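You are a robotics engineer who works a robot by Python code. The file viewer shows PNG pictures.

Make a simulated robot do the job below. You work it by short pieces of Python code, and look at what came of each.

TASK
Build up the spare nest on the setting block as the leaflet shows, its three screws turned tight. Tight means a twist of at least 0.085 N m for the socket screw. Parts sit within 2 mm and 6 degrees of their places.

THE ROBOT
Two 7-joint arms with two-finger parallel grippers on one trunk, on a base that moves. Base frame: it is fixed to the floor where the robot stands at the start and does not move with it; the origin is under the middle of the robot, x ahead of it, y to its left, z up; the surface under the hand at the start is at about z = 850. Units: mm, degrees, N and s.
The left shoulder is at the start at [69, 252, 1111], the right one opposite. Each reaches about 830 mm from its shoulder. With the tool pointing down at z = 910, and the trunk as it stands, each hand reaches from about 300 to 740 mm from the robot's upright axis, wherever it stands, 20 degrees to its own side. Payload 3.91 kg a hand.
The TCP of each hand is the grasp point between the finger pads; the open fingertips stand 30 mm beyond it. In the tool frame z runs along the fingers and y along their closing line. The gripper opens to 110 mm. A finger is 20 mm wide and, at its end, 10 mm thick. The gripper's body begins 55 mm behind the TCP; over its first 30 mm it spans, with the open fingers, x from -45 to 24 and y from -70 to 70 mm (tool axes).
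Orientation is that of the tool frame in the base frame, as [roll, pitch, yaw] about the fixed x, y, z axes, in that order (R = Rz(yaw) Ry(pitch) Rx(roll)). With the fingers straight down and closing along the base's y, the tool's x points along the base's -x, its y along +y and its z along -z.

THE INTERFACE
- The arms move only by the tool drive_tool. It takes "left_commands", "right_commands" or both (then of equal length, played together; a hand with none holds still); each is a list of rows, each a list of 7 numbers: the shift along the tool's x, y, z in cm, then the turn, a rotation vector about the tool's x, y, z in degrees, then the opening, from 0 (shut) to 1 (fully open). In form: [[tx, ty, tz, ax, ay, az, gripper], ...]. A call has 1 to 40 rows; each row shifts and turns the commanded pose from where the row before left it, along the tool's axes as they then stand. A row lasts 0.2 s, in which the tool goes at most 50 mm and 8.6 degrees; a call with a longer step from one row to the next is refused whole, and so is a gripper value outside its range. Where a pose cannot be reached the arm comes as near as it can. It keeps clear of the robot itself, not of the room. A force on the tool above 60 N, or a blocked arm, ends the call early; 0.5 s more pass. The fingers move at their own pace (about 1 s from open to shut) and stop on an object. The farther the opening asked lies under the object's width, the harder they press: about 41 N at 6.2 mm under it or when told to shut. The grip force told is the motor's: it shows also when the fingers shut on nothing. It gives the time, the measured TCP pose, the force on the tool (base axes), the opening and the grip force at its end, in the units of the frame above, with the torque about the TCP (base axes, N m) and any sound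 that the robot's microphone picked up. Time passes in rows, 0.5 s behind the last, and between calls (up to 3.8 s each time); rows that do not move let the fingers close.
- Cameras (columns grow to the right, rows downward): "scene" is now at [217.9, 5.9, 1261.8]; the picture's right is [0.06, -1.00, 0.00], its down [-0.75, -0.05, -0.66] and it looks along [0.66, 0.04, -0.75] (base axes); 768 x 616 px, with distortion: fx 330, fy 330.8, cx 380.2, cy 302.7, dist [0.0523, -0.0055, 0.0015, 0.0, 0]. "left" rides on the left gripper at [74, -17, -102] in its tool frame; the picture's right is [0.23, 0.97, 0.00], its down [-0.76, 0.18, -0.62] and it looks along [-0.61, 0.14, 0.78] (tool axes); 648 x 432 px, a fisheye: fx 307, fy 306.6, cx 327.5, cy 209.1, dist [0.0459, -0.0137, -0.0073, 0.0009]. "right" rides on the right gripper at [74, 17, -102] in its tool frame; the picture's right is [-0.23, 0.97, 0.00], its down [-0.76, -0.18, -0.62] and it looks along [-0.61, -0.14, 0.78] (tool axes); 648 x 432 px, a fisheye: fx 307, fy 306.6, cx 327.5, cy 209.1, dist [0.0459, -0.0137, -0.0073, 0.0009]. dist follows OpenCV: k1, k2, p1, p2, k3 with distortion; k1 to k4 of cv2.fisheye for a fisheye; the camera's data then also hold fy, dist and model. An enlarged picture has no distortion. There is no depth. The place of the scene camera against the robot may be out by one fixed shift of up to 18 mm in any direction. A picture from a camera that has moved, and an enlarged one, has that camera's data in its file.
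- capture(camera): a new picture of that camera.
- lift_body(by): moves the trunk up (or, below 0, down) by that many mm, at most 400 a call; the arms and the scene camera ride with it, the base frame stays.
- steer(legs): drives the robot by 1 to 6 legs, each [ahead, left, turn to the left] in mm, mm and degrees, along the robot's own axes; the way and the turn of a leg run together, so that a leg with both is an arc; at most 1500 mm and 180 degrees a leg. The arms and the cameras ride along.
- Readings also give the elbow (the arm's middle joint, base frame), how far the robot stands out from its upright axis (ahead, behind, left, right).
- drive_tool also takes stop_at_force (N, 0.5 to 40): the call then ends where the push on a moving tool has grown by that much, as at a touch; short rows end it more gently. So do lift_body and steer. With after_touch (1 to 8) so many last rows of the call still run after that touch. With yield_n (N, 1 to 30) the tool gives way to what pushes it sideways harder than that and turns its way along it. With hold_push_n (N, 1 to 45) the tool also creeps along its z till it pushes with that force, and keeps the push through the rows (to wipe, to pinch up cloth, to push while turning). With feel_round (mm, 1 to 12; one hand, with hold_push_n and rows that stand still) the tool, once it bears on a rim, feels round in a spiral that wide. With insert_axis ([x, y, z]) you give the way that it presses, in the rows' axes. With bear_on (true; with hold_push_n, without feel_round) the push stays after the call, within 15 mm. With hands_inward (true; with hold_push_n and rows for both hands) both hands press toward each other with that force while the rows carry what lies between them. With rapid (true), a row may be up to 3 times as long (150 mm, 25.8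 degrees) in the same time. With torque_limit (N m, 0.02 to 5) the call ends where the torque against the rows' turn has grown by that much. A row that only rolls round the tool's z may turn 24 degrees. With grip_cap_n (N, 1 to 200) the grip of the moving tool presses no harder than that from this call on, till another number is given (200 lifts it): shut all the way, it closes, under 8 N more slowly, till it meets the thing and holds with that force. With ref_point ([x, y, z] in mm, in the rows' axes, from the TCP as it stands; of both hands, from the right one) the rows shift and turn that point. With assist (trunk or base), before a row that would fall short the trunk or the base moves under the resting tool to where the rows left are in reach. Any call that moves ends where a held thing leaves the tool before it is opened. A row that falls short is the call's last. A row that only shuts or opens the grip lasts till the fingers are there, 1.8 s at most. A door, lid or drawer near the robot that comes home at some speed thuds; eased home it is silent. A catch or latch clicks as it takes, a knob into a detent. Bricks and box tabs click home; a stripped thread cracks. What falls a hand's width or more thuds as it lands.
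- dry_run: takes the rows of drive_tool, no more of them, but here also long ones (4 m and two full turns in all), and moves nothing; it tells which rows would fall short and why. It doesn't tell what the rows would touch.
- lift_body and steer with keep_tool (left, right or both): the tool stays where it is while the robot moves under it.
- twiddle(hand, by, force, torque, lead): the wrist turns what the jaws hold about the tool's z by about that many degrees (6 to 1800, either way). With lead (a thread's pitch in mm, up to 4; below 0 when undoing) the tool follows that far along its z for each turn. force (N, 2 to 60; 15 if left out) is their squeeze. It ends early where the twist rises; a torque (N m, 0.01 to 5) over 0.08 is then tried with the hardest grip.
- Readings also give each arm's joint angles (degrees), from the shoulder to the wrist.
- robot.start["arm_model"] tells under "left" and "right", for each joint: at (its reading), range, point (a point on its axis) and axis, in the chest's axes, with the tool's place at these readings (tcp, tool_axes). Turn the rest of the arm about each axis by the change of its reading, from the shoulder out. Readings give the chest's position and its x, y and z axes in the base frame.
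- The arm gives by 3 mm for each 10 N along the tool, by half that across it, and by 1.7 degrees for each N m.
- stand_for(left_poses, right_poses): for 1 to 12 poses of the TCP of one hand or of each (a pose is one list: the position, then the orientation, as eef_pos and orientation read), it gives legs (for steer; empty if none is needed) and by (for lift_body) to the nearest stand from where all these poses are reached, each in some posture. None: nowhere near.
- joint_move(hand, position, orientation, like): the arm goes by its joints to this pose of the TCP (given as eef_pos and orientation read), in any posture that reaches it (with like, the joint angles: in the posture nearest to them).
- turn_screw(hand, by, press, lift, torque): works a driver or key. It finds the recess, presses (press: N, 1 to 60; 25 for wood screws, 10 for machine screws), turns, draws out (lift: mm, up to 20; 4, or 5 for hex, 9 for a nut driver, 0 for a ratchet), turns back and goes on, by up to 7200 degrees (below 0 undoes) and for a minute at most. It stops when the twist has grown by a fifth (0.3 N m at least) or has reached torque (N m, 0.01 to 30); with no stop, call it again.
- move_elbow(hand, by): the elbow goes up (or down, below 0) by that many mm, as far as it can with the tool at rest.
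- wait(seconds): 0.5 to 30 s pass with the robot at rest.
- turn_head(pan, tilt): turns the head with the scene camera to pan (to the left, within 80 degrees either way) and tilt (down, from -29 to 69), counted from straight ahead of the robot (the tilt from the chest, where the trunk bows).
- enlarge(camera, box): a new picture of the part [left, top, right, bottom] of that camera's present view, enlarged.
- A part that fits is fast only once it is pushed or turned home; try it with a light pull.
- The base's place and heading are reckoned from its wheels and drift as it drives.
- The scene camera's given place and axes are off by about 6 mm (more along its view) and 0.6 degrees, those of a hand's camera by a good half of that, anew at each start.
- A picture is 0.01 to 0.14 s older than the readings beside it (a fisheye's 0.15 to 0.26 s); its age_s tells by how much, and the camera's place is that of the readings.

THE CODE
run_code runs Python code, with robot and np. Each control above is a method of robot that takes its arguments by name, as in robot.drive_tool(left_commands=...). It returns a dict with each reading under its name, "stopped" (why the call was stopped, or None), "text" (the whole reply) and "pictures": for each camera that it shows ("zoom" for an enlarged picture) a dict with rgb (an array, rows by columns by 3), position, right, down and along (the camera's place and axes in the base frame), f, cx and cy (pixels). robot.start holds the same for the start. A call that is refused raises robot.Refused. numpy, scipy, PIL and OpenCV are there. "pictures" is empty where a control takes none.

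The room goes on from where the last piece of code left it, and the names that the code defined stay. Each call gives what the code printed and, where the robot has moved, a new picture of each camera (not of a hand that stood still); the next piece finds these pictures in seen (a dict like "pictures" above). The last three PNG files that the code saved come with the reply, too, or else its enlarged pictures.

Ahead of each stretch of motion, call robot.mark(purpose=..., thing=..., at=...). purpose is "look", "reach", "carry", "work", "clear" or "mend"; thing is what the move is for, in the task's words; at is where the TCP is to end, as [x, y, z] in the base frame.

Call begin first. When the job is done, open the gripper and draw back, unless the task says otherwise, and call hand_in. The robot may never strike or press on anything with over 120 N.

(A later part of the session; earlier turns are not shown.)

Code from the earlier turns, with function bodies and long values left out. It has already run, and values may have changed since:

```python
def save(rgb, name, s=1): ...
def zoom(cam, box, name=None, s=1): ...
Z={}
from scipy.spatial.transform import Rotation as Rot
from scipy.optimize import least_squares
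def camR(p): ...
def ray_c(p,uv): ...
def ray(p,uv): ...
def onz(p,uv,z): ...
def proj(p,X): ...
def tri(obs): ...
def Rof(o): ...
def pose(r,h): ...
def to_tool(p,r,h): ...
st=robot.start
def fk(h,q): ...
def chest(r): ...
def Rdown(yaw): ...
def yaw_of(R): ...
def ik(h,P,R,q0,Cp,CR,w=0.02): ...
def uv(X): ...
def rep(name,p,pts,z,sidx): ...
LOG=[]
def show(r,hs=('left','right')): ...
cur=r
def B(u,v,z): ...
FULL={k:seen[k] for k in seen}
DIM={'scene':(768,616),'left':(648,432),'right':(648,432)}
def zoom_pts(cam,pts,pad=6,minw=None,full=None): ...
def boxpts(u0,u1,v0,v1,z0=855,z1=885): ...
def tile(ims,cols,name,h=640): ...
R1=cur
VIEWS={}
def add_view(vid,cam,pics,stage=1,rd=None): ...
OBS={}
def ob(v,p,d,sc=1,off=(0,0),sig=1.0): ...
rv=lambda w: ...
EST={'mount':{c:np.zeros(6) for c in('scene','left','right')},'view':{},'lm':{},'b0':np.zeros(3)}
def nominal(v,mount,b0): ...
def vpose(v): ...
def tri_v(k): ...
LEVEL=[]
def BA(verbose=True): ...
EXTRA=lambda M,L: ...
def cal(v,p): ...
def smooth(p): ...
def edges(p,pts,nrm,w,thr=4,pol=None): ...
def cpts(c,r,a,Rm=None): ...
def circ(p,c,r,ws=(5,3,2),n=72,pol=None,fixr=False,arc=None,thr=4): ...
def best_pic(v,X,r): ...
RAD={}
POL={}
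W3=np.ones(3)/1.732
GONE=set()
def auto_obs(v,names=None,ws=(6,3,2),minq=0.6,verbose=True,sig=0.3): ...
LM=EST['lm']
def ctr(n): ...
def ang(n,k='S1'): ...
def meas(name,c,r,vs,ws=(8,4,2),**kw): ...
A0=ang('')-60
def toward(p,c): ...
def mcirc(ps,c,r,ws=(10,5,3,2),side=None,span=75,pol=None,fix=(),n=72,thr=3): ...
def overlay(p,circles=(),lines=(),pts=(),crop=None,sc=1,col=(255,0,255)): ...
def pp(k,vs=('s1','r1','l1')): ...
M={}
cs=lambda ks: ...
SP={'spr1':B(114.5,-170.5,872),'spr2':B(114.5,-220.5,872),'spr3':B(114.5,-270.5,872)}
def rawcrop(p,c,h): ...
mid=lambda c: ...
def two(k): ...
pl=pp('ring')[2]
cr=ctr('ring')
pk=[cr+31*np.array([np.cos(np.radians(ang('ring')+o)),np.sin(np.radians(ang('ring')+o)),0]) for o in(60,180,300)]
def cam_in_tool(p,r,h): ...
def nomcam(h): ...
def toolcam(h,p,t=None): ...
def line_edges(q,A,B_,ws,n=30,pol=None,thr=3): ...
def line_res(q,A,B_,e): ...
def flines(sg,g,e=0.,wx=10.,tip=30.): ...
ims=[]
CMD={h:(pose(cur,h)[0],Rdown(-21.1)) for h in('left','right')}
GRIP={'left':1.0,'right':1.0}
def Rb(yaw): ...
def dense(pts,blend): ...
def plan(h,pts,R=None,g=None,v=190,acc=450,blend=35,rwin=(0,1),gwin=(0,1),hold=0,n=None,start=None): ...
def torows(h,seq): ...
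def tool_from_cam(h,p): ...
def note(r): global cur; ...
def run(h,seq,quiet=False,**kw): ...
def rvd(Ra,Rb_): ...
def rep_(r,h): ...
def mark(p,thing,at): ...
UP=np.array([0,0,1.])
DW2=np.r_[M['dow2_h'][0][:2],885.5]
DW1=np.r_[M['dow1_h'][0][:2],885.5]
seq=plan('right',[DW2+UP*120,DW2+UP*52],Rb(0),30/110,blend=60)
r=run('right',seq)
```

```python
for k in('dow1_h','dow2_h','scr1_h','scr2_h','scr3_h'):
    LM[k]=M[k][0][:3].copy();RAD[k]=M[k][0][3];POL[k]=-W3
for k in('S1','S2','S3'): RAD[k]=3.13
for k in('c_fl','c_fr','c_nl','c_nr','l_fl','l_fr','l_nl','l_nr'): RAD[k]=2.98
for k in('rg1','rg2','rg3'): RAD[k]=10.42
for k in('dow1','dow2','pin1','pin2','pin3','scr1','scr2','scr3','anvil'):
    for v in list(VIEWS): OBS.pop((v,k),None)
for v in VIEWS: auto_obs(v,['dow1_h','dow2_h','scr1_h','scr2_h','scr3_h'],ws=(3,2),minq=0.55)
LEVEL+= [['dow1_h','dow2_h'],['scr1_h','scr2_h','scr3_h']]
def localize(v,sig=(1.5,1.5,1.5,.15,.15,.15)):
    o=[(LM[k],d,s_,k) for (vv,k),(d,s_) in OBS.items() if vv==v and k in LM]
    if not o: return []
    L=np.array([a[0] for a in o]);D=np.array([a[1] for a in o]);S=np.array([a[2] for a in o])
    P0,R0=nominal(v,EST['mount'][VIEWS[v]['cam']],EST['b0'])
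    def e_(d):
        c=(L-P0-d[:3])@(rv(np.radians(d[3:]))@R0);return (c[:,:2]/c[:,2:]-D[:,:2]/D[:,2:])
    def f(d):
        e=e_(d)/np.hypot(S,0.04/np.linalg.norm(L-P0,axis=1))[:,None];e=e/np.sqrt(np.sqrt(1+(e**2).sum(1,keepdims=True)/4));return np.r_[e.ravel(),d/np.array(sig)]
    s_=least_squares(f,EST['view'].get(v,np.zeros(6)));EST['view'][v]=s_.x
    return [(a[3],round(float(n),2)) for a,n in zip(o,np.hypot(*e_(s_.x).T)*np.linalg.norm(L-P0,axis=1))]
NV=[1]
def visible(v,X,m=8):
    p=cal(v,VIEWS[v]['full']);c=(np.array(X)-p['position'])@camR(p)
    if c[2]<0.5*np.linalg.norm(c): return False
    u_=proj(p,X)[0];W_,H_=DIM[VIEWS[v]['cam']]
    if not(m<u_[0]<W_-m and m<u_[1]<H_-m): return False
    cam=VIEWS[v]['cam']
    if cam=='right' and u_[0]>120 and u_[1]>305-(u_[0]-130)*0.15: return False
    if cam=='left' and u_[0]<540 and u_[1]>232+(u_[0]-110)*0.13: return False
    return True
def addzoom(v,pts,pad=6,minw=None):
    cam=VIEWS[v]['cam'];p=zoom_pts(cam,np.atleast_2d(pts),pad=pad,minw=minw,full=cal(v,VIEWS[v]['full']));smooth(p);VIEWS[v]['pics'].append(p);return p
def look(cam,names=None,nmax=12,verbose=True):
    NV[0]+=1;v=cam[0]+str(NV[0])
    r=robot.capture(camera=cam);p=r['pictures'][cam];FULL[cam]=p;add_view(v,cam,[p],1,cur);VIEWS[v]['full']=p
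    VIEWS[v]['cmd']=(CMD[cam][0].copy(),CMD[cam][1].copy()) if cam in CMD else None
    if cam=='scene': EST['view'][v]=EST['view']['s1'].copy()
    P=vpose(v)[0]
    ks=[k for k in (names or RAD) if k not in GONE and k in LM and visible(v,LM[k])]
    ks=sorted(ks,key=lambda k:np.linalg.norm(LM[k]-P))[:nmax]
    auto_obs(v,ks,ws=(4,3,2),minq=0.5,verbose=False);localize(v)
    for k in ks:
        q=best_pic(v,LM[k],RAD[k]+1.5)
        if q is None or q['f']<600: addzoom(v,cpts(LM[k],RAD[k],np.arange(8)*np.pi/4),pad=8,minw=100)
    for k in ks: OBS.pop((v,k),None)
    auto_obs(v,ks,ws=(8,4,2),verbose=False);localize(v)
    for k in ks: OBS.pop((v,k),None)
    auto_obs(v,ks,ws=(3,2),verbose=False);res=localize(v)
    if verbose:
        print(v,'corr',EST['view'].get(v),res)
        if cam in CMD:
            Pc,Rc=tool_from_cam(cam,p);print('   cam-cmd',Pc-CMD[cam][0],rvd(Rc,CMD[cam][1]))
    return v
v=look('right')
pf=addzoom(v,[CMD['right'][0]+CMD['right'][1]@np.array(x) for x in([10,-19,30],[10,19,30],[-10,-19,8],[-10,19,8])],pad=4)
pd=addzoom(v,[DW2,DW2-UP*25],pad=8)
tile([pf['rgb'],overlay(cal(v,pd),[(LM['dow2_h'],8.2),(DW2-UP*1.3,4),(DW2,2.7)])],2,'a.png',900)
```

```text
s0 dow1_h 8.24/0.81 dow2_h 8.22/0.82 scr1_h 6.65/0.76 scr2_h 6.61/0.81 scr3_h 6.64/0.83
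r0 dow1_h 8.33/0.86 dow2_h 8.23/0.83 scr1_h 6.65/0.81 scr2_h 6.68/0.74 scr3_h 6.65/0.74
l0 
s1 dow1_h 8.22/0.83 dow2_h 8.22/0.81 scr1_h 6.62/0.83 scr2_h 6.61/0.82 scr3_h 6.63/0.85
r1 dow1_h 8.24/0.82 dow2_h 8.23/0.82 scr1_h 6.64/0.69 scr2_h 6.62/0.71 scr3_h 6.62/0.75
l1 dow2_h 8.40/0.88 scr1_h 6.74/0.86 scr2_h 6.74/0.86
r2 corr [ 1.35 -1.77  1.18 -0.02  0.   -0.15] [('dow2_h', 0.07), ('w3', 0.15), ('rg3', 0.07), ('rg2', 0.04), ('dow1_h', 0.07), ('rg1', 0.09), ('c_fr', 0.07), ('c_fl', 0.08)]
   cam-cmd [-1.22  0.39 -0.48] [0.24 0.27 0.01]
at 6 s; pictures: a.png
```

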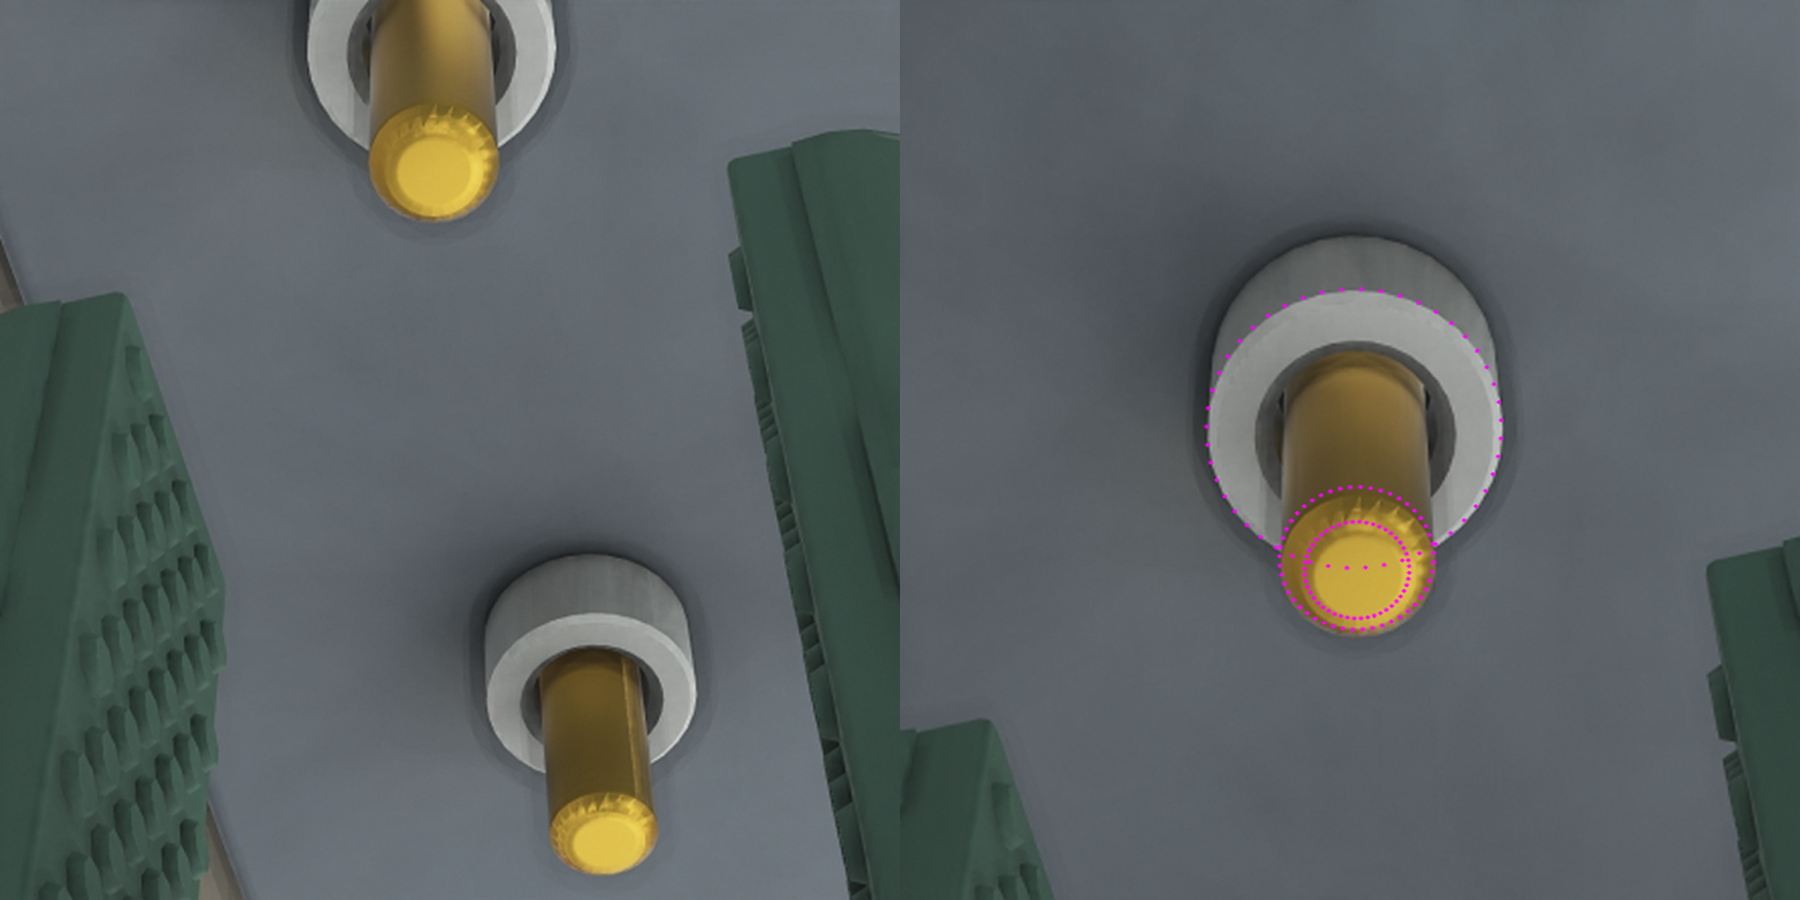

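```python
BA()
k9=900/648
C=[(Z['rf1'],(659,164),1.5,10,-1,110),(Z['rf1'],(781,391),1.5,-10,-1,110),(Z['rf2'],(184,259),1.5,10,1,110),(Z['rf2'],(177,508),1.5,-10,1,110),
(pf,(125,291),k9,10,-1,30.1),(pf,(227,590),k9,-10,-1,30.1),(pf,(728,158),k9,10,1,30.1)]
def f(x): return np.concatenate([proj(toolcam('right',p,x[:3]),[np.sign(xx)*x[4],sg*(g/2+x[3]),30])[0]-np.array(u_)/sc for p,u_,sc,xx,sg,g in C])
s_=least_squares(f,[74,17,-101,1,10]);print(s_.x,s_.fun)
x=s_.x.copy()
FP=[(Z['rf1'],-1,110,(0,1,2)),(Z['rf2'],1,110,(0,1,2)),(pf,-1,30.1,(0,2)),(pf,1,30.1,(2,))]
for w in(6,3):
    E=[(p,sg,g,i,line_edges(toolcam('right',p,x[:3]),*flines(sg,g,x[3],x[4])[i],w,thr=2)) for p,sg,g,ii in FP for i in ii]
    f=lambda x:np.concatenate([line_res(toolcam('right',p,x[:3]),*flines(sg,g,x[3],x[4])[i],e) for p,sg,g,i,e in E])
    s_=least_squares(f,x,loss='soft_l1',f_scale=.5);x=s_.x
print(x,[np.round(np.median(line_res(toolcam('right',p,x[:3]),*flines(sg,g,x[3],x[4])[i],e)),1) for p,sg,g,i,e in E])
print('from BA mount',toolcam('right',pf)['position'])
XR=x.copy()
C=[(Z['lf1'],(610,171),1.2,10,-1,110),(Z['lf1'],(610,385),1.2,-10,-1,110),(Z['lf2'],(1012-777.6,111),1.2,10,1,110),(Z['lf2'],(910-777.6,291),1.2,-10,1,110)]
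def f(x): return np.concatenate([proj(toolcam('left',p,x[:3]),[np.sign(xx)*XR[4],sg*(g/2+XR[3]),30])[0]-np.array(u_)/sc for p,u_,sc,xx,sg,g in C])
s_=least_squares(f,[74,-17,-101]);print(s_.x,s_.fun);x=s_.x
for w in(6,3):
    E=[(p,sg,110,i,line_edges(toolcam('left',p,x[:3]),*flines(sg,110,XR[3],XR[4])[i],w,thr=2)) for p,sg in((Z['lf1'],-1),(Z['lf2'],1)) for i in range(3)]
    f=lambda x:np.concatenate([line_res(toolcam('left',p,x[:3]),*flines(sg,g,XR[3],XR[4])[i],e) for p,sg,g,i,e in E])
    s_=least_squares(f,x,loss='soft_l1',f_scale=.5);x=s_.x
print(x,[np.round(np.median(line_res(toolcam('left',p,x[:3]),*flines(sg,g,XR[3],XR[4])[i],e)),1) for p,sg,g,i,e in E],toolcam('left',pf)['position'])
XL=x.copy()
```

```text
rms 0.32513949577352497 n 208 worst [('l1', 'blueS1', np.float64(2.1)), ('r0', 'blueS3', np.float64(1.4)), ('l1', 'rg1', np.float64(1.2)), ('r1', 'rg3', np.float64(1.1)), ('l0', 'b_nl', np.float64(1.0)), ('r1', 'l_fl', np.float64(1.0))]
{'scene': array([ 4.1 , -8.99, -1.97, -0.47, -0.27,  0.07]), 'left': array([ 0.14,  0.56, -1.33, -0.38, -0.09, -0.16]), 'right': array([ 0.43, -1.12,  1.33, -0.23, -0.25,  0.36])} [-0.68  0.07  0.04]
s0 [-1.43 -0.61  0.04 -0.01  0.02  0.05]
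r0 [ 0.59  0.44 -0.71 -0.03  0.01 -0.  ]
l0 [ 0.81  0.18  0.16  0.06 -0.08 -0.04]
s1 [ 1.57  0.03 -0.01  0.01 -0.01 -0.05]
r1 [-1.22  0.74 -0.36  0.04 -0.02  0.05]
l1 [-0.85  0.14 -0.06 -0.04  0.07  0.05]
r2 [ 0.53 -0.91  0.94 -0.02 -0.01 -0.08]
[ 74.19  14.47 -96.53   0.93   9.72] [-0.61  0.57  1.6   2.09 -0.13 -0.63  0.58  1.12 -0.26 -0.51 -0.67 -2.77 -0.06  0.88]
[ 73.93  14.54 -96.22   0.75   9.66] [np.float64(-0.2), np.float64(-0.5), np.float64(-1.1), np.float64(-0.4), np.float64(-0.3), np.float64(-0.8), np.float64(-0.0), np.float64(-0.4), np.float64(-0.4)]
from BA mount [ 74.24  17.13 -99.86]
[ 73.09 -18.55 -99.35] [-0.53  2.33 -0.14 -2.21 -1.02  0.88  1.86 -1.29]
[ 73.23 -18.46 -99.65] [np.float64(-0.1), np.float64(-0.1), np.float64(-0.6), np.float64(-0.3), np.float64(-0.5), np.float64(-0.2)] [  74.71  -16.65 -102.99]
at 6 s; pictures: none, as the robot has not moved
```

```python
FT={}
for h,x in(('right',XR[:3]),('left',XL)):
    q=toolcam(h,pf,x);FT[h]=camR(q).T@(np.array([0,0,30.])-x)
def ft_of(h,m):
    t0,R0=nomcam(h);return (R0@rv(np.radians(m[3:]))).T@(np.array([0,0,30.])-t0-R0@m[:3])
EXTRA=lambda M_,L:np.r_[(ft_of('left',M_[1])-FT['left'])/0.15,(ft_of('right',M_[2])-FT['right'])/0.15,(np.array([np.linalg.norm(L[a]-L[b]) for a,b in(('S1','S2'),('S2','S3'),('S1','S3'))])-30*3**.5)/0.02]
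OBS.pop(('l1','blueS1'),None);LEVEL[:]=[g for g in LEVEL if 'blueS1' not in g]
old={k:x.copy() for k,x in LM.items()}
BA()
ks=[k for k in RAD if k in old]
A_=np.array([old[k] for k in ks]);B2=np.array([LM[k] for k in ks])
ca,cb=A_.mean(0),B2.mean(0);Rr=Rot.align_vectors(B2-cb,A_-ca)[0].as_matrix();sc_=np.sqrt(((B2-cb)**2).sum()/((A_-ca)**2).sum())
T_=lambda X:cb+sc_*(np.array(X)-ca)@Rr.T
print('shift',cb-ca,sc_,np.degrees(Rot.from_matrix(Rr).as_rotvec()),np.abs(T_(A_)-B2).max())
for k in M: M[k][0][:3]=T_(M[k][0][:3])
DW1=T_(DW1);DW2=T_(DW2)
N0=ctr('')[:2].copy();A0=ang('')-60;a=np.radians(A0);U=np.array([np.cos(a),np.sin(a)]);V=np.array([-np.sin(a),np.cos(a)]);ZB=ctr('')[2];ZT=LM['w1'][2]-1.6
print(N0,A0,ZB,ZT,DW2)
def toolpose(v):
    h=VIEWS[v]['cam'];P,R=vpose(v);t0,R0=nomcam(h);Rt=R@(R0@rv(np.radians(EST['mount'][h][3:]))).T
    return P+R@FT[h]-Rt[:,2]*30,Rt
def uvz(X): X=np.array(X);return np.r_[uv(X),X[2]]
def W(d): d=np.array(d);return np.array([d[:2]@U,d[:2]@V,d[2]])
Pt,Rt=toolpose('r2');print('true tcp',Pt,'true-cmd',Pt-CMD['right'][0],rvd(Rt,CMD['right'][1]),'reading',cur['right_eef_pos'],'tilt vs want',rvd(Rt,Rb(0)))
print('tip - dowel top (u,v,z)',W(Pt+30*Rt[:,2]-DW2))
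for k in('blueS1','blueS2','blueS3'):print(LM[k])
```

```text
rms 0.292956550598002 n 207 worst [('l1', 'rg1', np.float64(1.2)), ('r1', 'rg3', np.float64(1.1)), ('l0', 'b_nl', np.float64(1.0)), ('l1', 'dow2_h', np.float64(0.9)), ('s1', 'blueS2', np.float64(0.9)), ('r1', 'l_fl', np.float64(0.8))]
{'scene': array([ 6.07, -7.19,  1.11, -0.46, -0.2 ,  0.16]), 'left': array([-1.81, -0.7 ,  1.92, -0.37, -0.17, -0.06]), 'right': array([-1.84, -2.69,  4.72, -0.24, -0.33,  0.45])} [-1.76  0.26  0.04]
s0 [-1.47 -0.64  0.01 -0.01  0.02  0.05]
r0 [ 0.7   0.65 -0.65 -0.02 -0.    0.  ]
l0 [ 0.7  -0.01  0.1   0.05 -0.07 -0.06]
s1 [ 1.62  0.03  0.01  0.01 -0.01 -0.05]
r1 [-0.94  0.9  -0.25  0.04 -0.03  0.05]
l1 [-1.03 -0.08 -0.22 -0.04  0.07  0.05]
r2 [ 0.42 -0.85  1.   -0.02 -0.01 -0.08]
shift [-0.01 -2.53 -3.58] 1.0002500630574382 [ 0.   -0.   -0.12] 0.18423213522612514
[593.02  71.6 ] -21.704472871575476 878.5151599882487 856.7418944724329 [ 529.52 -253.54  881.91]
true tcp [ 529.44 -251.66  938.07] true-cmd [-0.82 -0.56  0.57] [ 0.23  0.26 -0.07] reading [527.9, -250.1, 938.1] tilt vs want [0.23 0.26 0.15]
tip - dowel top (u,v,z) [-0.93  1.78 26.15]
[756.53 259.46 875.58]
[768.37 208.82 875.31]
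[718.61 223.76 875.22]
at 6 s; pictures: none, as the robot has not moved
```

```python
def aim(v,tip,R):
    Pt,Rt=toolpose(v);Pc,Rc=VIEWS[v]['cmd']
    return Pc+(np.array(tip)-30*R[:,2]-Pt),R@Rt.T@Rc
def tipof(v): Pt,Rt=toolpose(v);return Pt+30*Rt[:,2]
def status(v,tip=None,R=None):
    h=VIEWS[v]['cam'];Pt,Rt=toolpose(v);Pc,Rc=VIEWS[v]['cmd']
    print('   tip uvz',uvz(tipof(v)),'true-cmd',W(Pt-Pc),W(rvd(Rt,Rc)),'' if tip is None else ('ERR',W(tipof(v)-tip),W(rvd(Rt,R))))
tip=DW2-UP*9
P,R=aim('r2',tip,Rb(0))
run('right',plan('right',[P+UP*15,P],R,v=80,acc=200,blend=10,rwin=(0,.6)))
v=look('right');status(v,tip,Rb(0))
```

```text
t 7.3 stopped None
  right [528.6, -254.2, 902.9] [179.9, 0.3, 158.6] F [-0.3, -0.5, -0.6] T [0.02, 0.06, -0.02] gap 30.1 gf 0.0 q [121.6, 61.6, -96.3, 101.7, -89.7, 85.5, -139.6]
   read-cmd [-1.73 -1.22  0.55] [ 0.21 -0.06  0.23]
r3 corr [ 1.11  0.28 -0.57  0.    0.01 -0.05] [('dow2_h', 0.01), ('w3', 0.02), ('rg3', 0.04), ('rg2', 0.04), ('dow1_h', 0.01), ('rg1', 0.01), ('c_fr', 0.01), ('c_fl', 0.03)]
   cam-cmd [-2.44  0.09  0.43] [ 0.27 -0.02  0.13]
   tip uvz [  60.52 -324.86  872.22] true-cmd [-1.39 -0.18 -0.13] [0.26 0.09 0.09] ('ERR', array([-0.71,  0.71, -0.7 ]), array([ 0.14, -0.23,  0.16]))
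at 7 s; pictures: scene, right, 111_zoom.png, 112_zoom.png, 113_zoom.png
```

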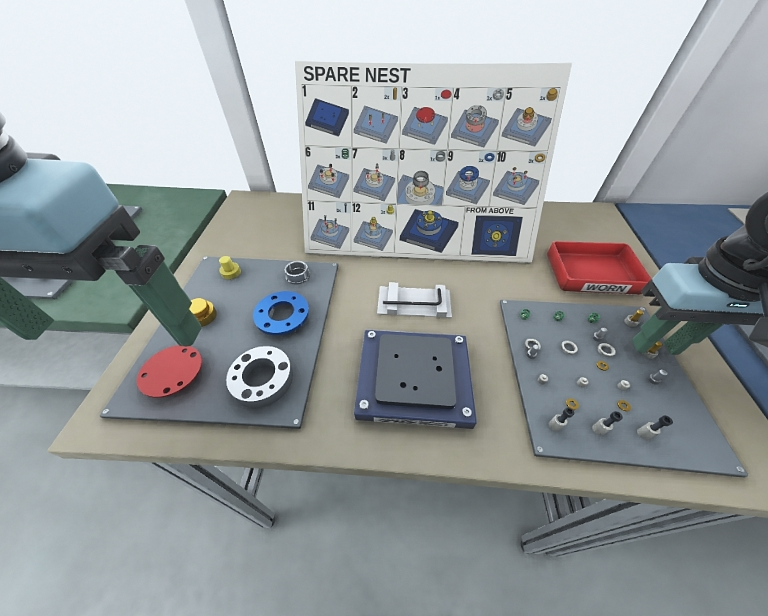

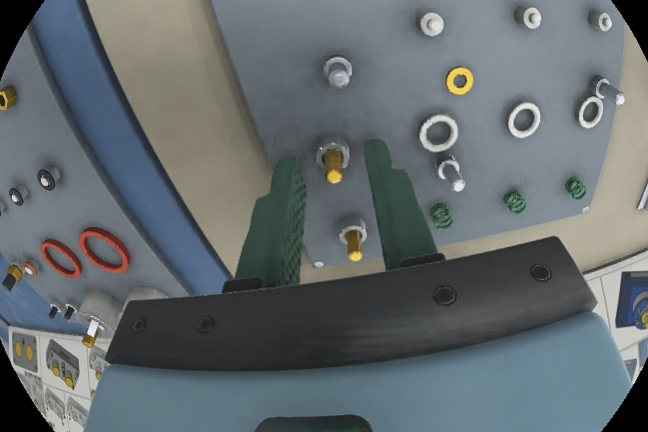

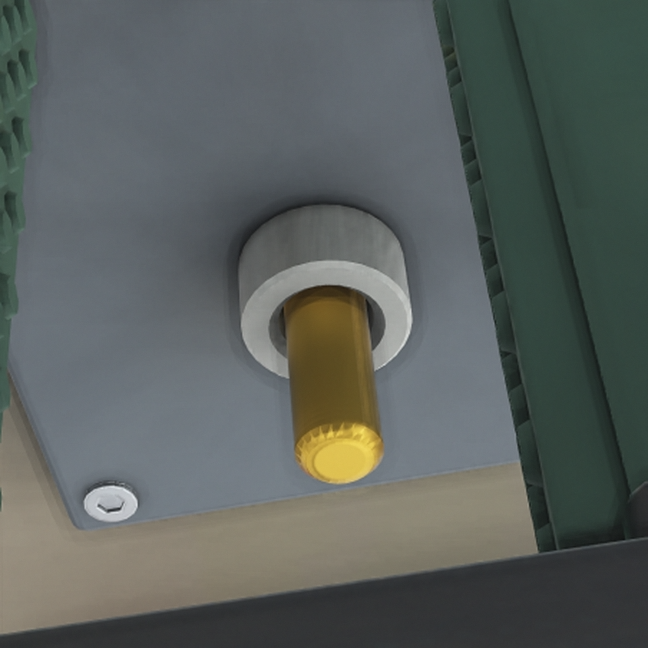

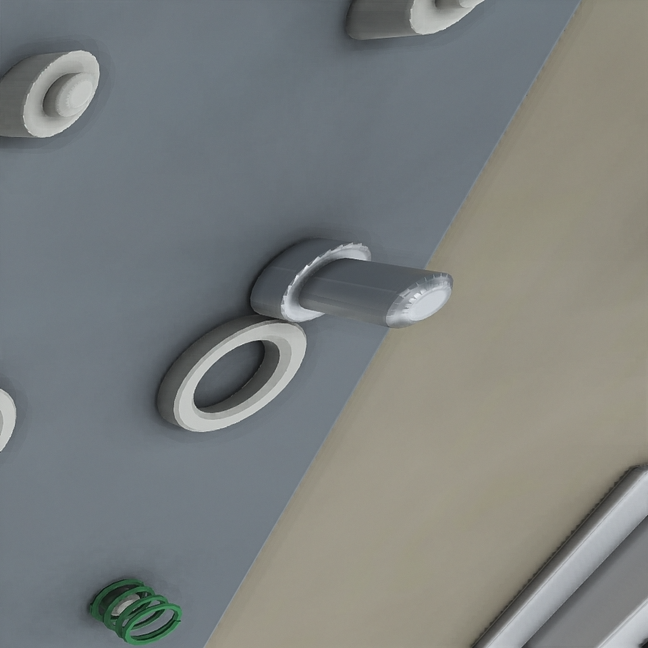

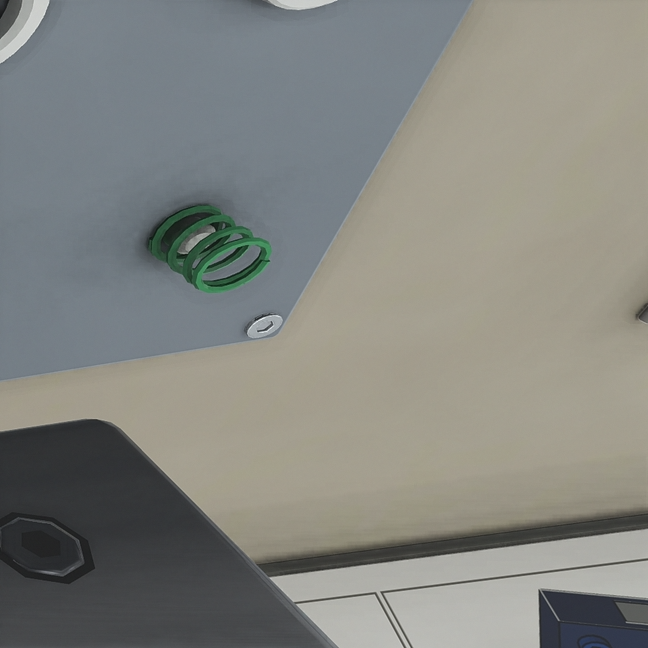

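```python
v=look('right');status(v,tip,Rb(0));print(VIEWS[v]['full']['age_s'],VIEWS[v]['pos'],VIEWS['r3']['pos'],vpose(v)[0],vpose('r3')[0])
def tipzoom(v,z0=18,z1=50,hw=14):
    Pt,Rt=toolpose(v);p=addzoom(v,[Pt+Rt@np.array([x,y,z]) for x in(-9,9) for y in(-hw,hw) for z in(z0,z1)],pad=3);return cal(v,p)
p=tipzoom(v);save(overlay(p,[(LM['dow2_h'],8.2),(DW2-UP*1.3,4),(DW2,2.7)]),'a.png')
```

```text
r4 corr [ 1.11  0.28 -0.57  0.    0.01 -0.05] [('dow2_h', 0.01), ('w3', 0.02), ('rg3', 0.04), ('rg2', 0.04), ('dow1_h', 0.01), ('rg1', 0.01), ('c_fr', 0.01), ('c_fl', 0.03)]
   cam-cmd [-2.44  0.09  0.43] [ 0.27 -0.02  0.13]
   tip uvz [  60.52 -324.86  872.22] true-cmd [-1.39 -0.18 -0.13] [0.25 0.09 0.09] ('ERR', array([-0.71,  0.71, -0.7 ]), array([ 0.14, -0.23,  0.16]))
0.212 [ 464.4 -210.2 1004.1] [ 464.4 -210.2 1004.1] [ 465.18 -211.9   998.16] [ 465.18 -211.9   998.16]
at 7 s; pictures: a.png
```

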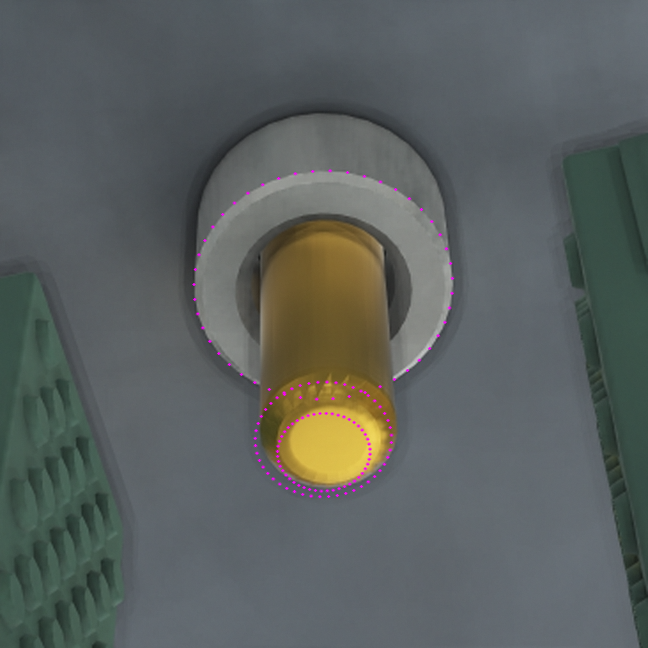

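```python
print(LM['dow2_h'],DW2,LM['dow1_h'],DW1)
ps=[best_pic(v_,DW2,6) for v_ in('r2','r4')]
m=mcirc(ps,DW2-UP*1.3,4,side='far',span=85,pol=[-.6,-.3,.7],ws=(12,6,3),fix=(3,));print(m)
m2=mcirc(ps,DW2-UP*.3,2.4,pol=[-.6,-.6,-.3],ws=(10,5,3),thr=1);print(m2)
DW2=np.r_[m[0][:2],m[0][2]+1.3]
tip=DW2-UP*9
P,R=aim(v,tip,Rb(0))
run('right',[(P,R,20/110),(P,R,0.0)])
v=look('right');status(v,tip,Rb(0))
p=tipzoom(v);save(overlay(p,[(LM['dow2_h'],8.2),(DW2-UP*1.3,4),(DW2,2.7)]),'a.png')
```

```text
[ 528.64 -252.61  865.01] [ 529.52 -253.54  881.91] [ 579.79 -272.94  865.01] [ 580.73 -273.81  881.91]
(array([ 528.85, -252.73,  880.79,    4.  ]), np.float64(0.53))
(array([ 529.4 , -252.81,  881.89,    2.63]), np.float64(0.51))
t 8.1 stopped None
  right [528.4, -253.4, 904.8] [-179.6, 0.3, 158.1] F [-0.3, -1.2, -0.1] T [0.01, 0.01, 0.03] gap 6.5 gf 41.1 q [121.7, 61.5, -96.4, 101.9, -90.0, 85.9, -138.8]
   read-cmd [-1.81 -0.33  1.58] [-0.21 -0.14 -0.11]
r5 corr [-1.03  0.5   0.06  0.    0.06 -0.03] [('w3', 0.03), ('rg3', 0.01), ('rg2', 0.04), ('rg1', 0.01), ('c_fl', 0.02)]
   cam-cmd [-0.    0.19 -0.26] [-0.16 -0.23 -0.21]
   tip uvz [  60.56 -324.86  872.97] true-cmd [-1.31  0.2  -0.25] [-0.08 -0.22 -0.25] ('ERR', array([ 0.24,  0.2 , -0.12]), array([-0.34, -0.3 , -0.33]))
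at 8 s; pictures: scene, right, a.png
```

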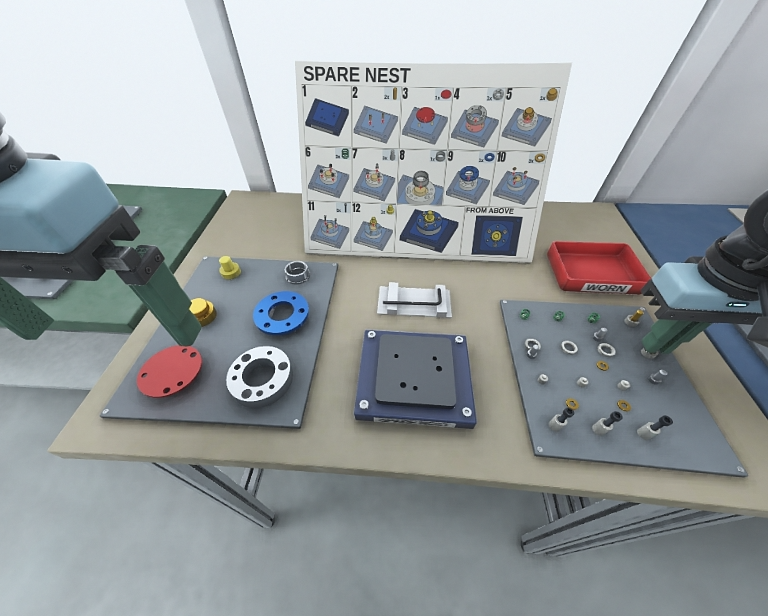

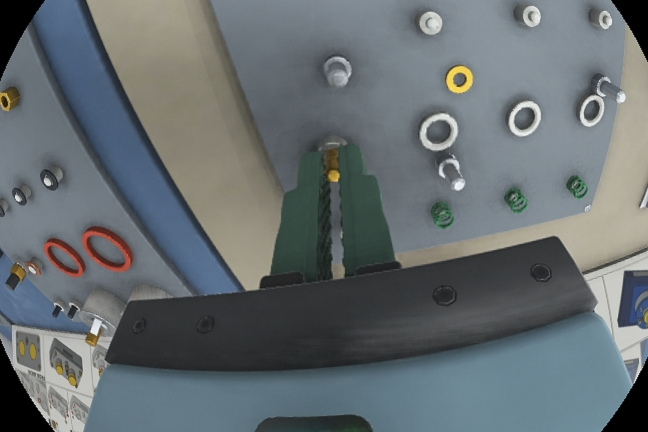

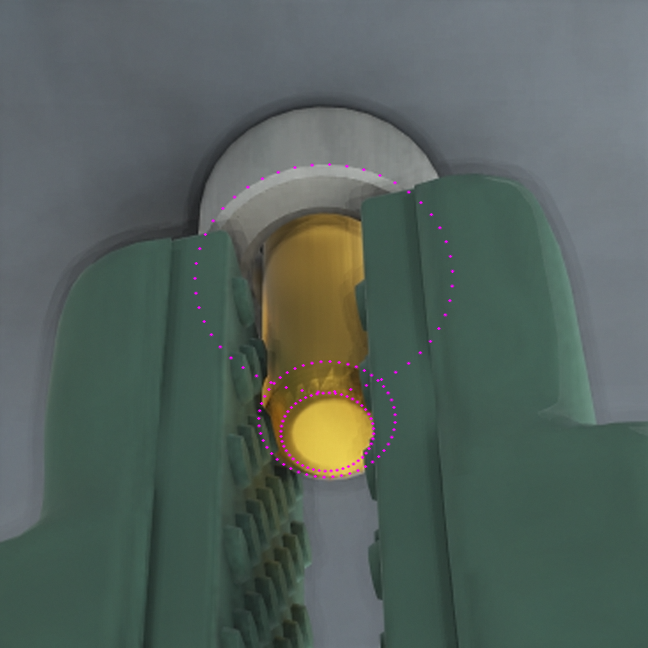

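```python
off=np.mean([LM[k]-M[k][0][:3] for k in('dow1_h','dow2_h','scr1_h','scr2_h','scr3_h')],0);print('M offset',off,[LM[k]-M[k][0][:3] for k in('dow1_h','dow2_h','scr1_h','scr2_h','scr3_h')])
for k in M: M[k][0][:3]+=off
DW1=np.r_[LM['dow1_h'][:2],DW2[2]]
Pt,Rt=toolpose(v)
LD=DW2[2]-ZT;print('dowel length',LD)
held_bot=Rt.T@(np.r_[DW2[:2],ZT]-Pt);print('bottom in tool',held_bot)
vg=v
def aim_pt(v,pt_tool,X,R):
    Pt,Rt=toolpose(v);Pc,Rc=VIEWS[v]['cmd']
    return Pc+(np.array(X)-R@np.array(pt_tool)-Pt),R@Rt.T@Rc
held_bot[1]=0
P,R=aim_pt(v,held_bot,LM['D2']+UP*8,Rb(0));R=Rb(0)
P0=CMD['right'][0]
mark('carry','dowel pin',P-UP*20)
run('right',plan('right',[P0+UP*55,P+UP*30,P],R,blend=30))
v=look('right');status(v)
Pt,Rt=toolpose(v);bot=Pt+Rt@held_bot;print('bottom-hole',W(bot-LM['D2']))
p=tipzoom(v,20,58);ax=Rt[:,2]
save(overlay(p,[(LM['D2'],4.15),(bot-ax*1.3,4,Rt),(bot-ax*(LD-1.3),4,Rt)]),'a.png',1.3)
```

```text
M offset [-0.69  0.89  0.24] [array([-0.94,  0.87,  0.2 ]), array([-0.87,  0.93,  0.21]), array([-0.49,  0.77,  0.25]), array([-0.53,  0.87,  0.24]), array([-0.62,  0.99,  0.31])]
dowel length 25.34662320516611
bottom in tool [ 0.32 -0.11 46.23]
t 11.3 stopped None
  right [572.8, 95.0, 932.9] [-179.9, -0.1, 158.2] F [0.4, -0.4, 0.6] T [0.0, 0.01, 0.03] gap 6.5 gf 40.5 q [125.2, 17.0, -94.6, 107.3, -85.0, 85.7, -89.3]
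   read-cmd [-2.46 -0.16 -0.1 ] [-0.06  0.13 -0.1 ]
r6 corr [ 3.07  0.58  3.26  0.01  0.01 -0.08] [('b_nl', 0.04), ('D2', 0.01), ('S3', 0.01), ('b_nr', 0.03), ('D1', 0.03), ('l_nr', 0.1), ('b_fl', 0.04), ('ringS2', 0.03), ('ringD1', 0.15), ('b_fr', 0.01)]
   cam-cmd [-2.64  0.47 -1.  ] [-0.04  0.12 -0.28]
   tip uvz [-25.31  16.33 905.25] true-cmd [-0.03  1.05  2.25] [-0.08  0.12 -0.36] 
bottom-hole [ 1.18  0.79 10.5 ]
at 11 s; pictures: scene, right, a.png
```

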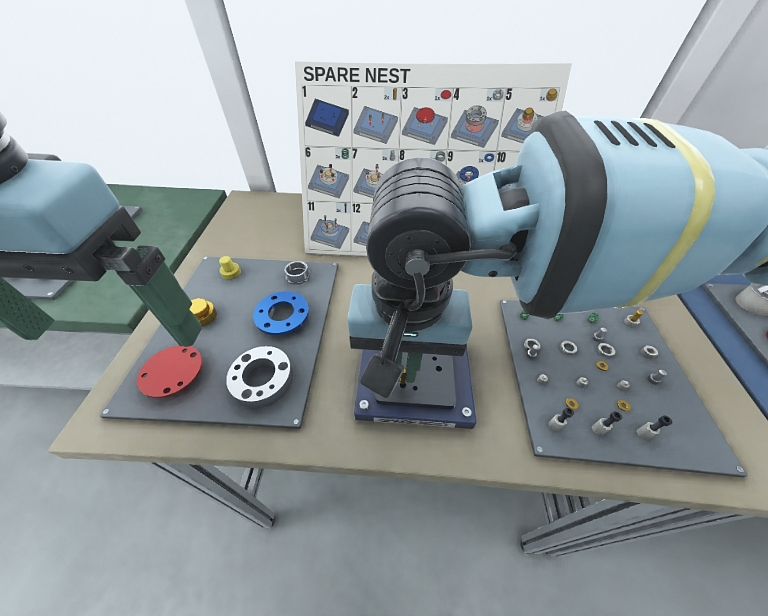

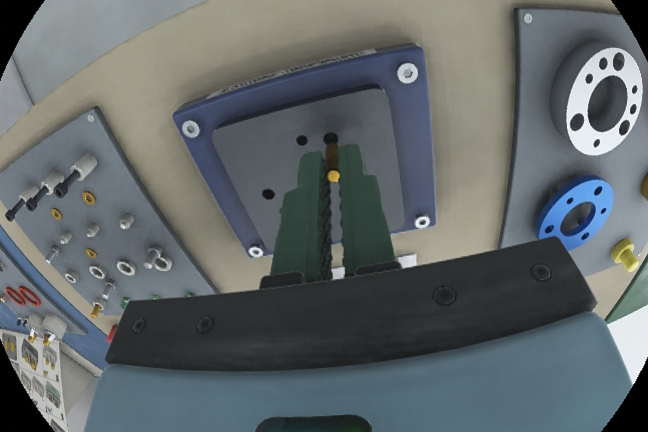

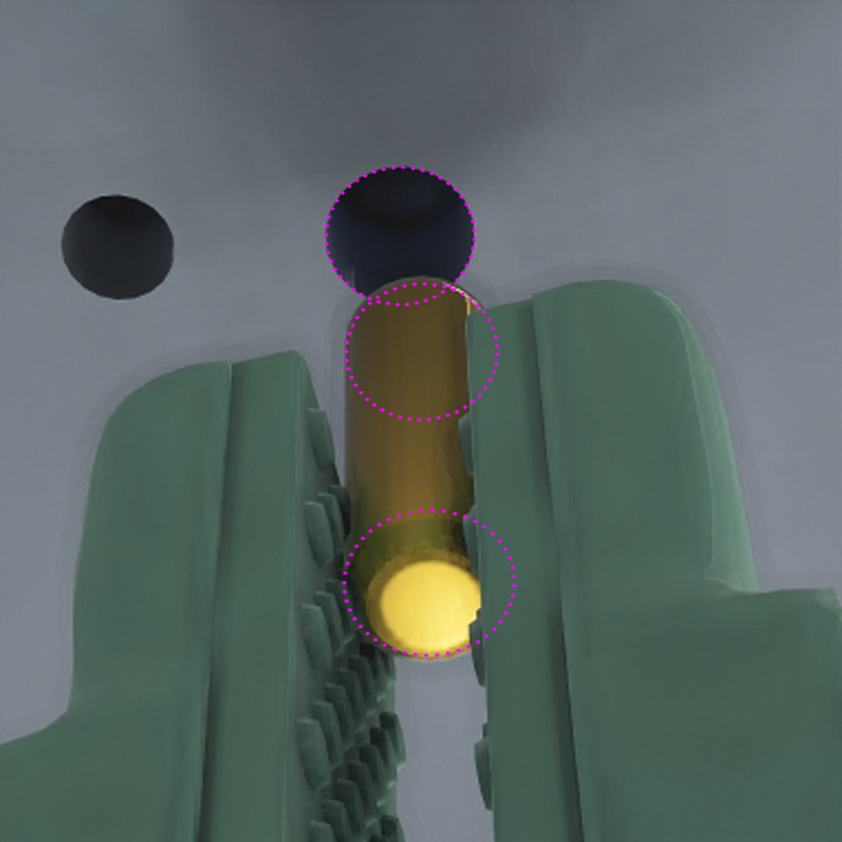

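```python
def sil(p,A,B_,r,sg):
    A=np.array(A);B_=np.array(B_);ax=(B_-A)/np.linalg.norm(B_-A);d=p['position']-A;d=d-ax*(d@ax);L=np.linalg.norm(d);d/=L
    n=np.cross(ax,d)*sg;c=r/L;o=r*(c*d+np.sqrt(1-c*c)*n);return A+o,B_+o
vl=look('left',nmax=14)
pl=cal(vl,addzoom(vl,[bot-UP*12,bot+UP*26],pad=8,minw=50))
vs_=look('scene',['b_nl','b_nr','S3','D1','S2','D2','l_nr','c_nl','c_fl'])
ps=cal(vs_,addzoom(vs_,[bot-UP*12,bot+UP*26],pad=8,minw=50))
def cyl_ov(q,bot,ax,r,L,ch=1.0,extra=(),h=22):
    return overlay(q,[(bot+ax*ch,r)]+list(extra),lines=[sil(q,bot+ax*ch,bot+ax*(L-ch),r,s_) for s_ in(1,-1)],crop=(bot+ax*5,h))
tile([cyl_ov(q,bot,-ax,4,LD,extra=[(LM['D2'],4.15)]) for q in(pl,ps)],2,'a.png',600)
```

```text
l7 corr [ 3.46  2.02 -1.7  -0.11  0.11 -0.32] [('ringD1', 0.06), ('ringS3', 0.04), ('ringS2', 0.01), ('ringD2', 0.04), ('redD2', 0.02), ('redS3', 0.01), ('l_nr', 0.03), ('ringS1', 0.01), ('redS1', 0.01), ('redD1', 0.02), ('redS2', 0.02), ('b_nl', 0.06), ('l_nl', 0.02), ('blueS3', 0.04)]
   cam-cmd [-1.51 -1.8   1.59] [0.02 0.09 0.11]
s8 corr [ 1.38 -0.35 -0.    0.06 -0.06 -0.03] [('b_nl', 0.05), ('S3', 0.03), ('D2', 0.01), ('b_nr', 0.03), ('l_nr', 0.07), ('D1', 0.04), ('S2', 0.03), ('c_nl', 0.07), ('c_fl', 0.02)]
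at 11 s; pictures: a.png
```

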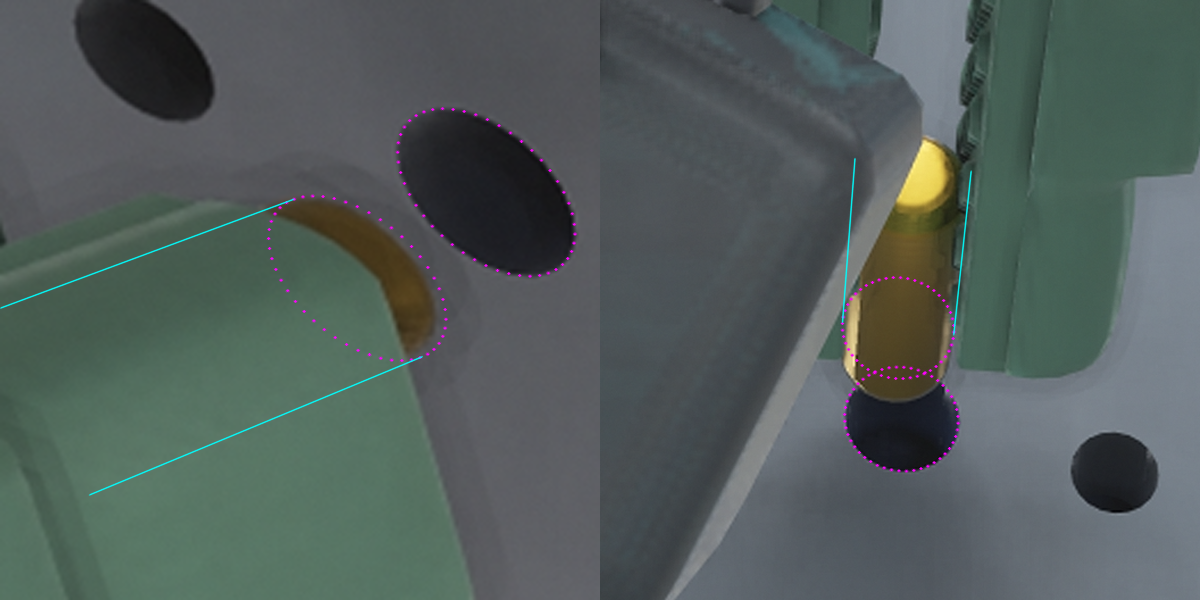

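```python
r=robot.wait(seconds=0.5);note(r);rep_(r,'right')
v=look('right');status(v)
Pt,Rt=toolpose(v);bot=Pt+Rt@held_bot;ax=Rt[:,2];print('bottom-hole',W(bot-LM['D2']))
p=tipzoom(v,20,58)
vl=look('left',nmax=14,verbose=False)
pl=cal(vl,addzoom(vl,[bot-UP*12,bot+UP*26],pad=8,minw=50))
vs_=look('scene',['b_nl','b_nr','S3','D1','S2','D2','l_nr','c_nl','c_fl'],verbose=False)
ps=cal(vs_,addzoom(vs_,[bot-UP*12,bot+UP*26],pad=8,minw=50))
tile([cyl_ov(q,bot,-ax,4,LD,extra=[(LM['D2'],4.15)],h=16) for q in(p,pl,ps)],3,'a.png',500)
```

```text
t 11.8 stopped None
  right [572.9, 94.8, 933.1] [-179.9, -0.1, 158.2] F [-0.4, 0.1, -0.4] T [-0.02, 0.03, -0.05] gap 6.5 gf 40.8 q [125.3, 17.0, -94.6, 107.3, -85.0, 85.7, -89.3]
   left_mean force [0.0, 0.1, -0.24]
   right_mean force [-0.08, 0.04, 0.07]
   read-cmd [-2.36 -0.36  0.1 ] [-0.06  0.13 -0.1 ]
r9 corr [ 3.07  0.74  0.02  0.03  0.01 -0.06] [('b_nl', 0.05), ('D2', 0.0), ('S3', 0.02), ('b_nr', 0.02), ('D1', 0.03), ('l_nr', 0.09), ('b_fl', 0.04), ('ringS2', 0.04), ('ringD1', 0.16), ('b_fr', 0.01)]
   cam-cmd [-2.43  0.28 -0.7 ] [-0.03  0.12 -0.28]
   tip uvz [-25.11  16.47 902.3 ] true-cmd [ 0.17  1.18 -0.7 ] [-0.05  0.12 -0.34] 
bottom-hole [1.38 0.94 7.55]
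at 12 s; pictures: scene, a.png
```

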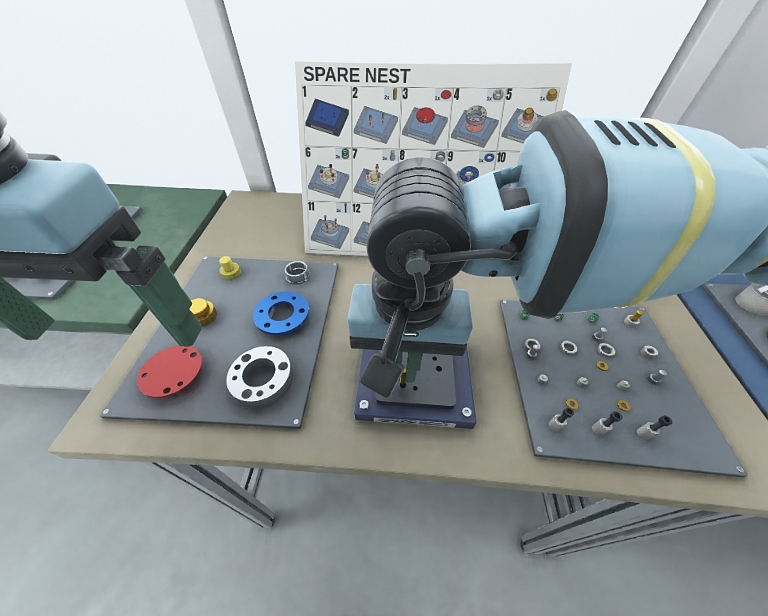

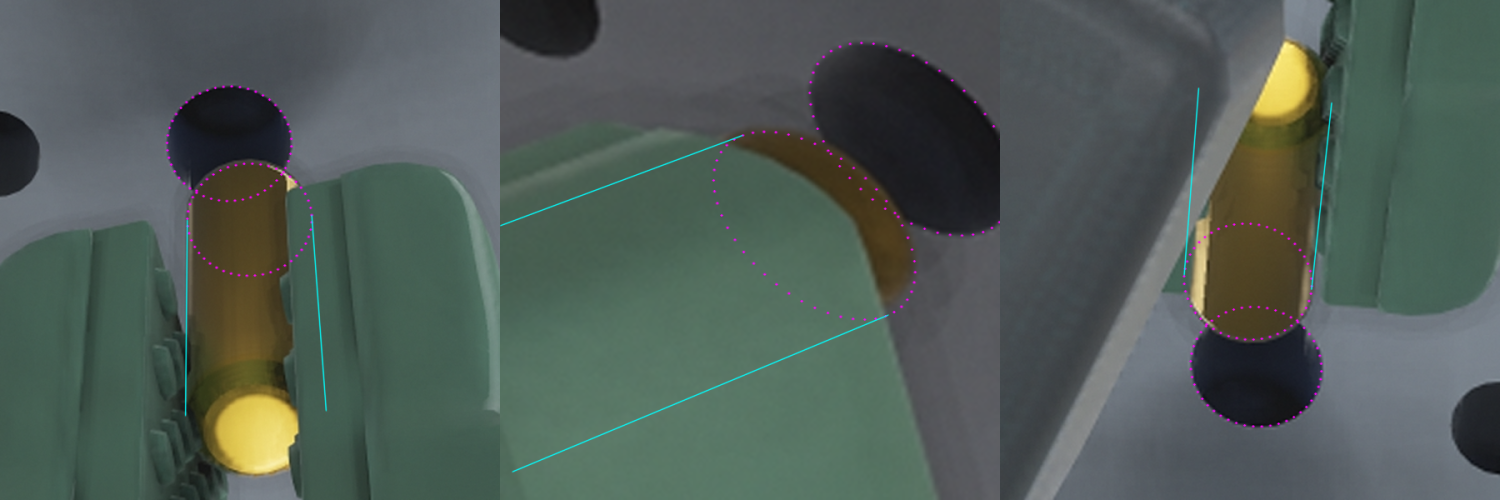

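```python
held_bot[0]+=0.2
def errpt(v,pt,X): Pt,Rt=toolpose(v);e=W(Pt+Rt@np.array(pt)-X);print('   point error uvz',e,'tilt',W(rvd(Rt,VIEWS[v]['cmd'][1]))[:2]);return e
P,R=aim_pt(v,held_bot,LM['D2']+UP*1.5,Rb(0));R=CMD['right'][1]
run('right',plan('right',[P+UP*2,P],R,v=30,acc=100,blend=3,hold=2))
v=look('right',verbose=False);status(v);e=errpt(v,held_bot,LM['D2'])
p=tipzoom(v,20,58);Pt,Rt=toolpose(v);bot=Pt+Rt@held_bot
save(cyl_ov(p,bot,-Rt[:,2],4,LD,extra=[(LM['D2'],4.15)],h=14),'a.png',0.8)
```

```text
t 12.8 stopped None
  right [571.3, 93.1, 926.9] [-179.9, -0.1, 158.2] F [0.3, -0.3, -0.3] T [0.04, 0.01, -0.01] gap 6.5 gf 41.5 q [124.7, 17.3, -95.1, 107.8, -85.7, 85.2, -89.1]
   left_mean force [-0.01, 0.12, -0.23]
   right_mean force [-0.06, 0.17, -0.32]
   read-cmd [-2.41 -1.63 -0.05] [-0.06  0.13 -0.1 ]
   tip uvz [-26.28  14.62 896.11] true-cmd [ 0.28  0.3  -0.84] [-0.05  0.12 -0.37] 
   point error uvz [ 0.01 -0.91  1.37] tilt [-0.05  0.12]
at 13 s; pictures: scene, right, a.png
```

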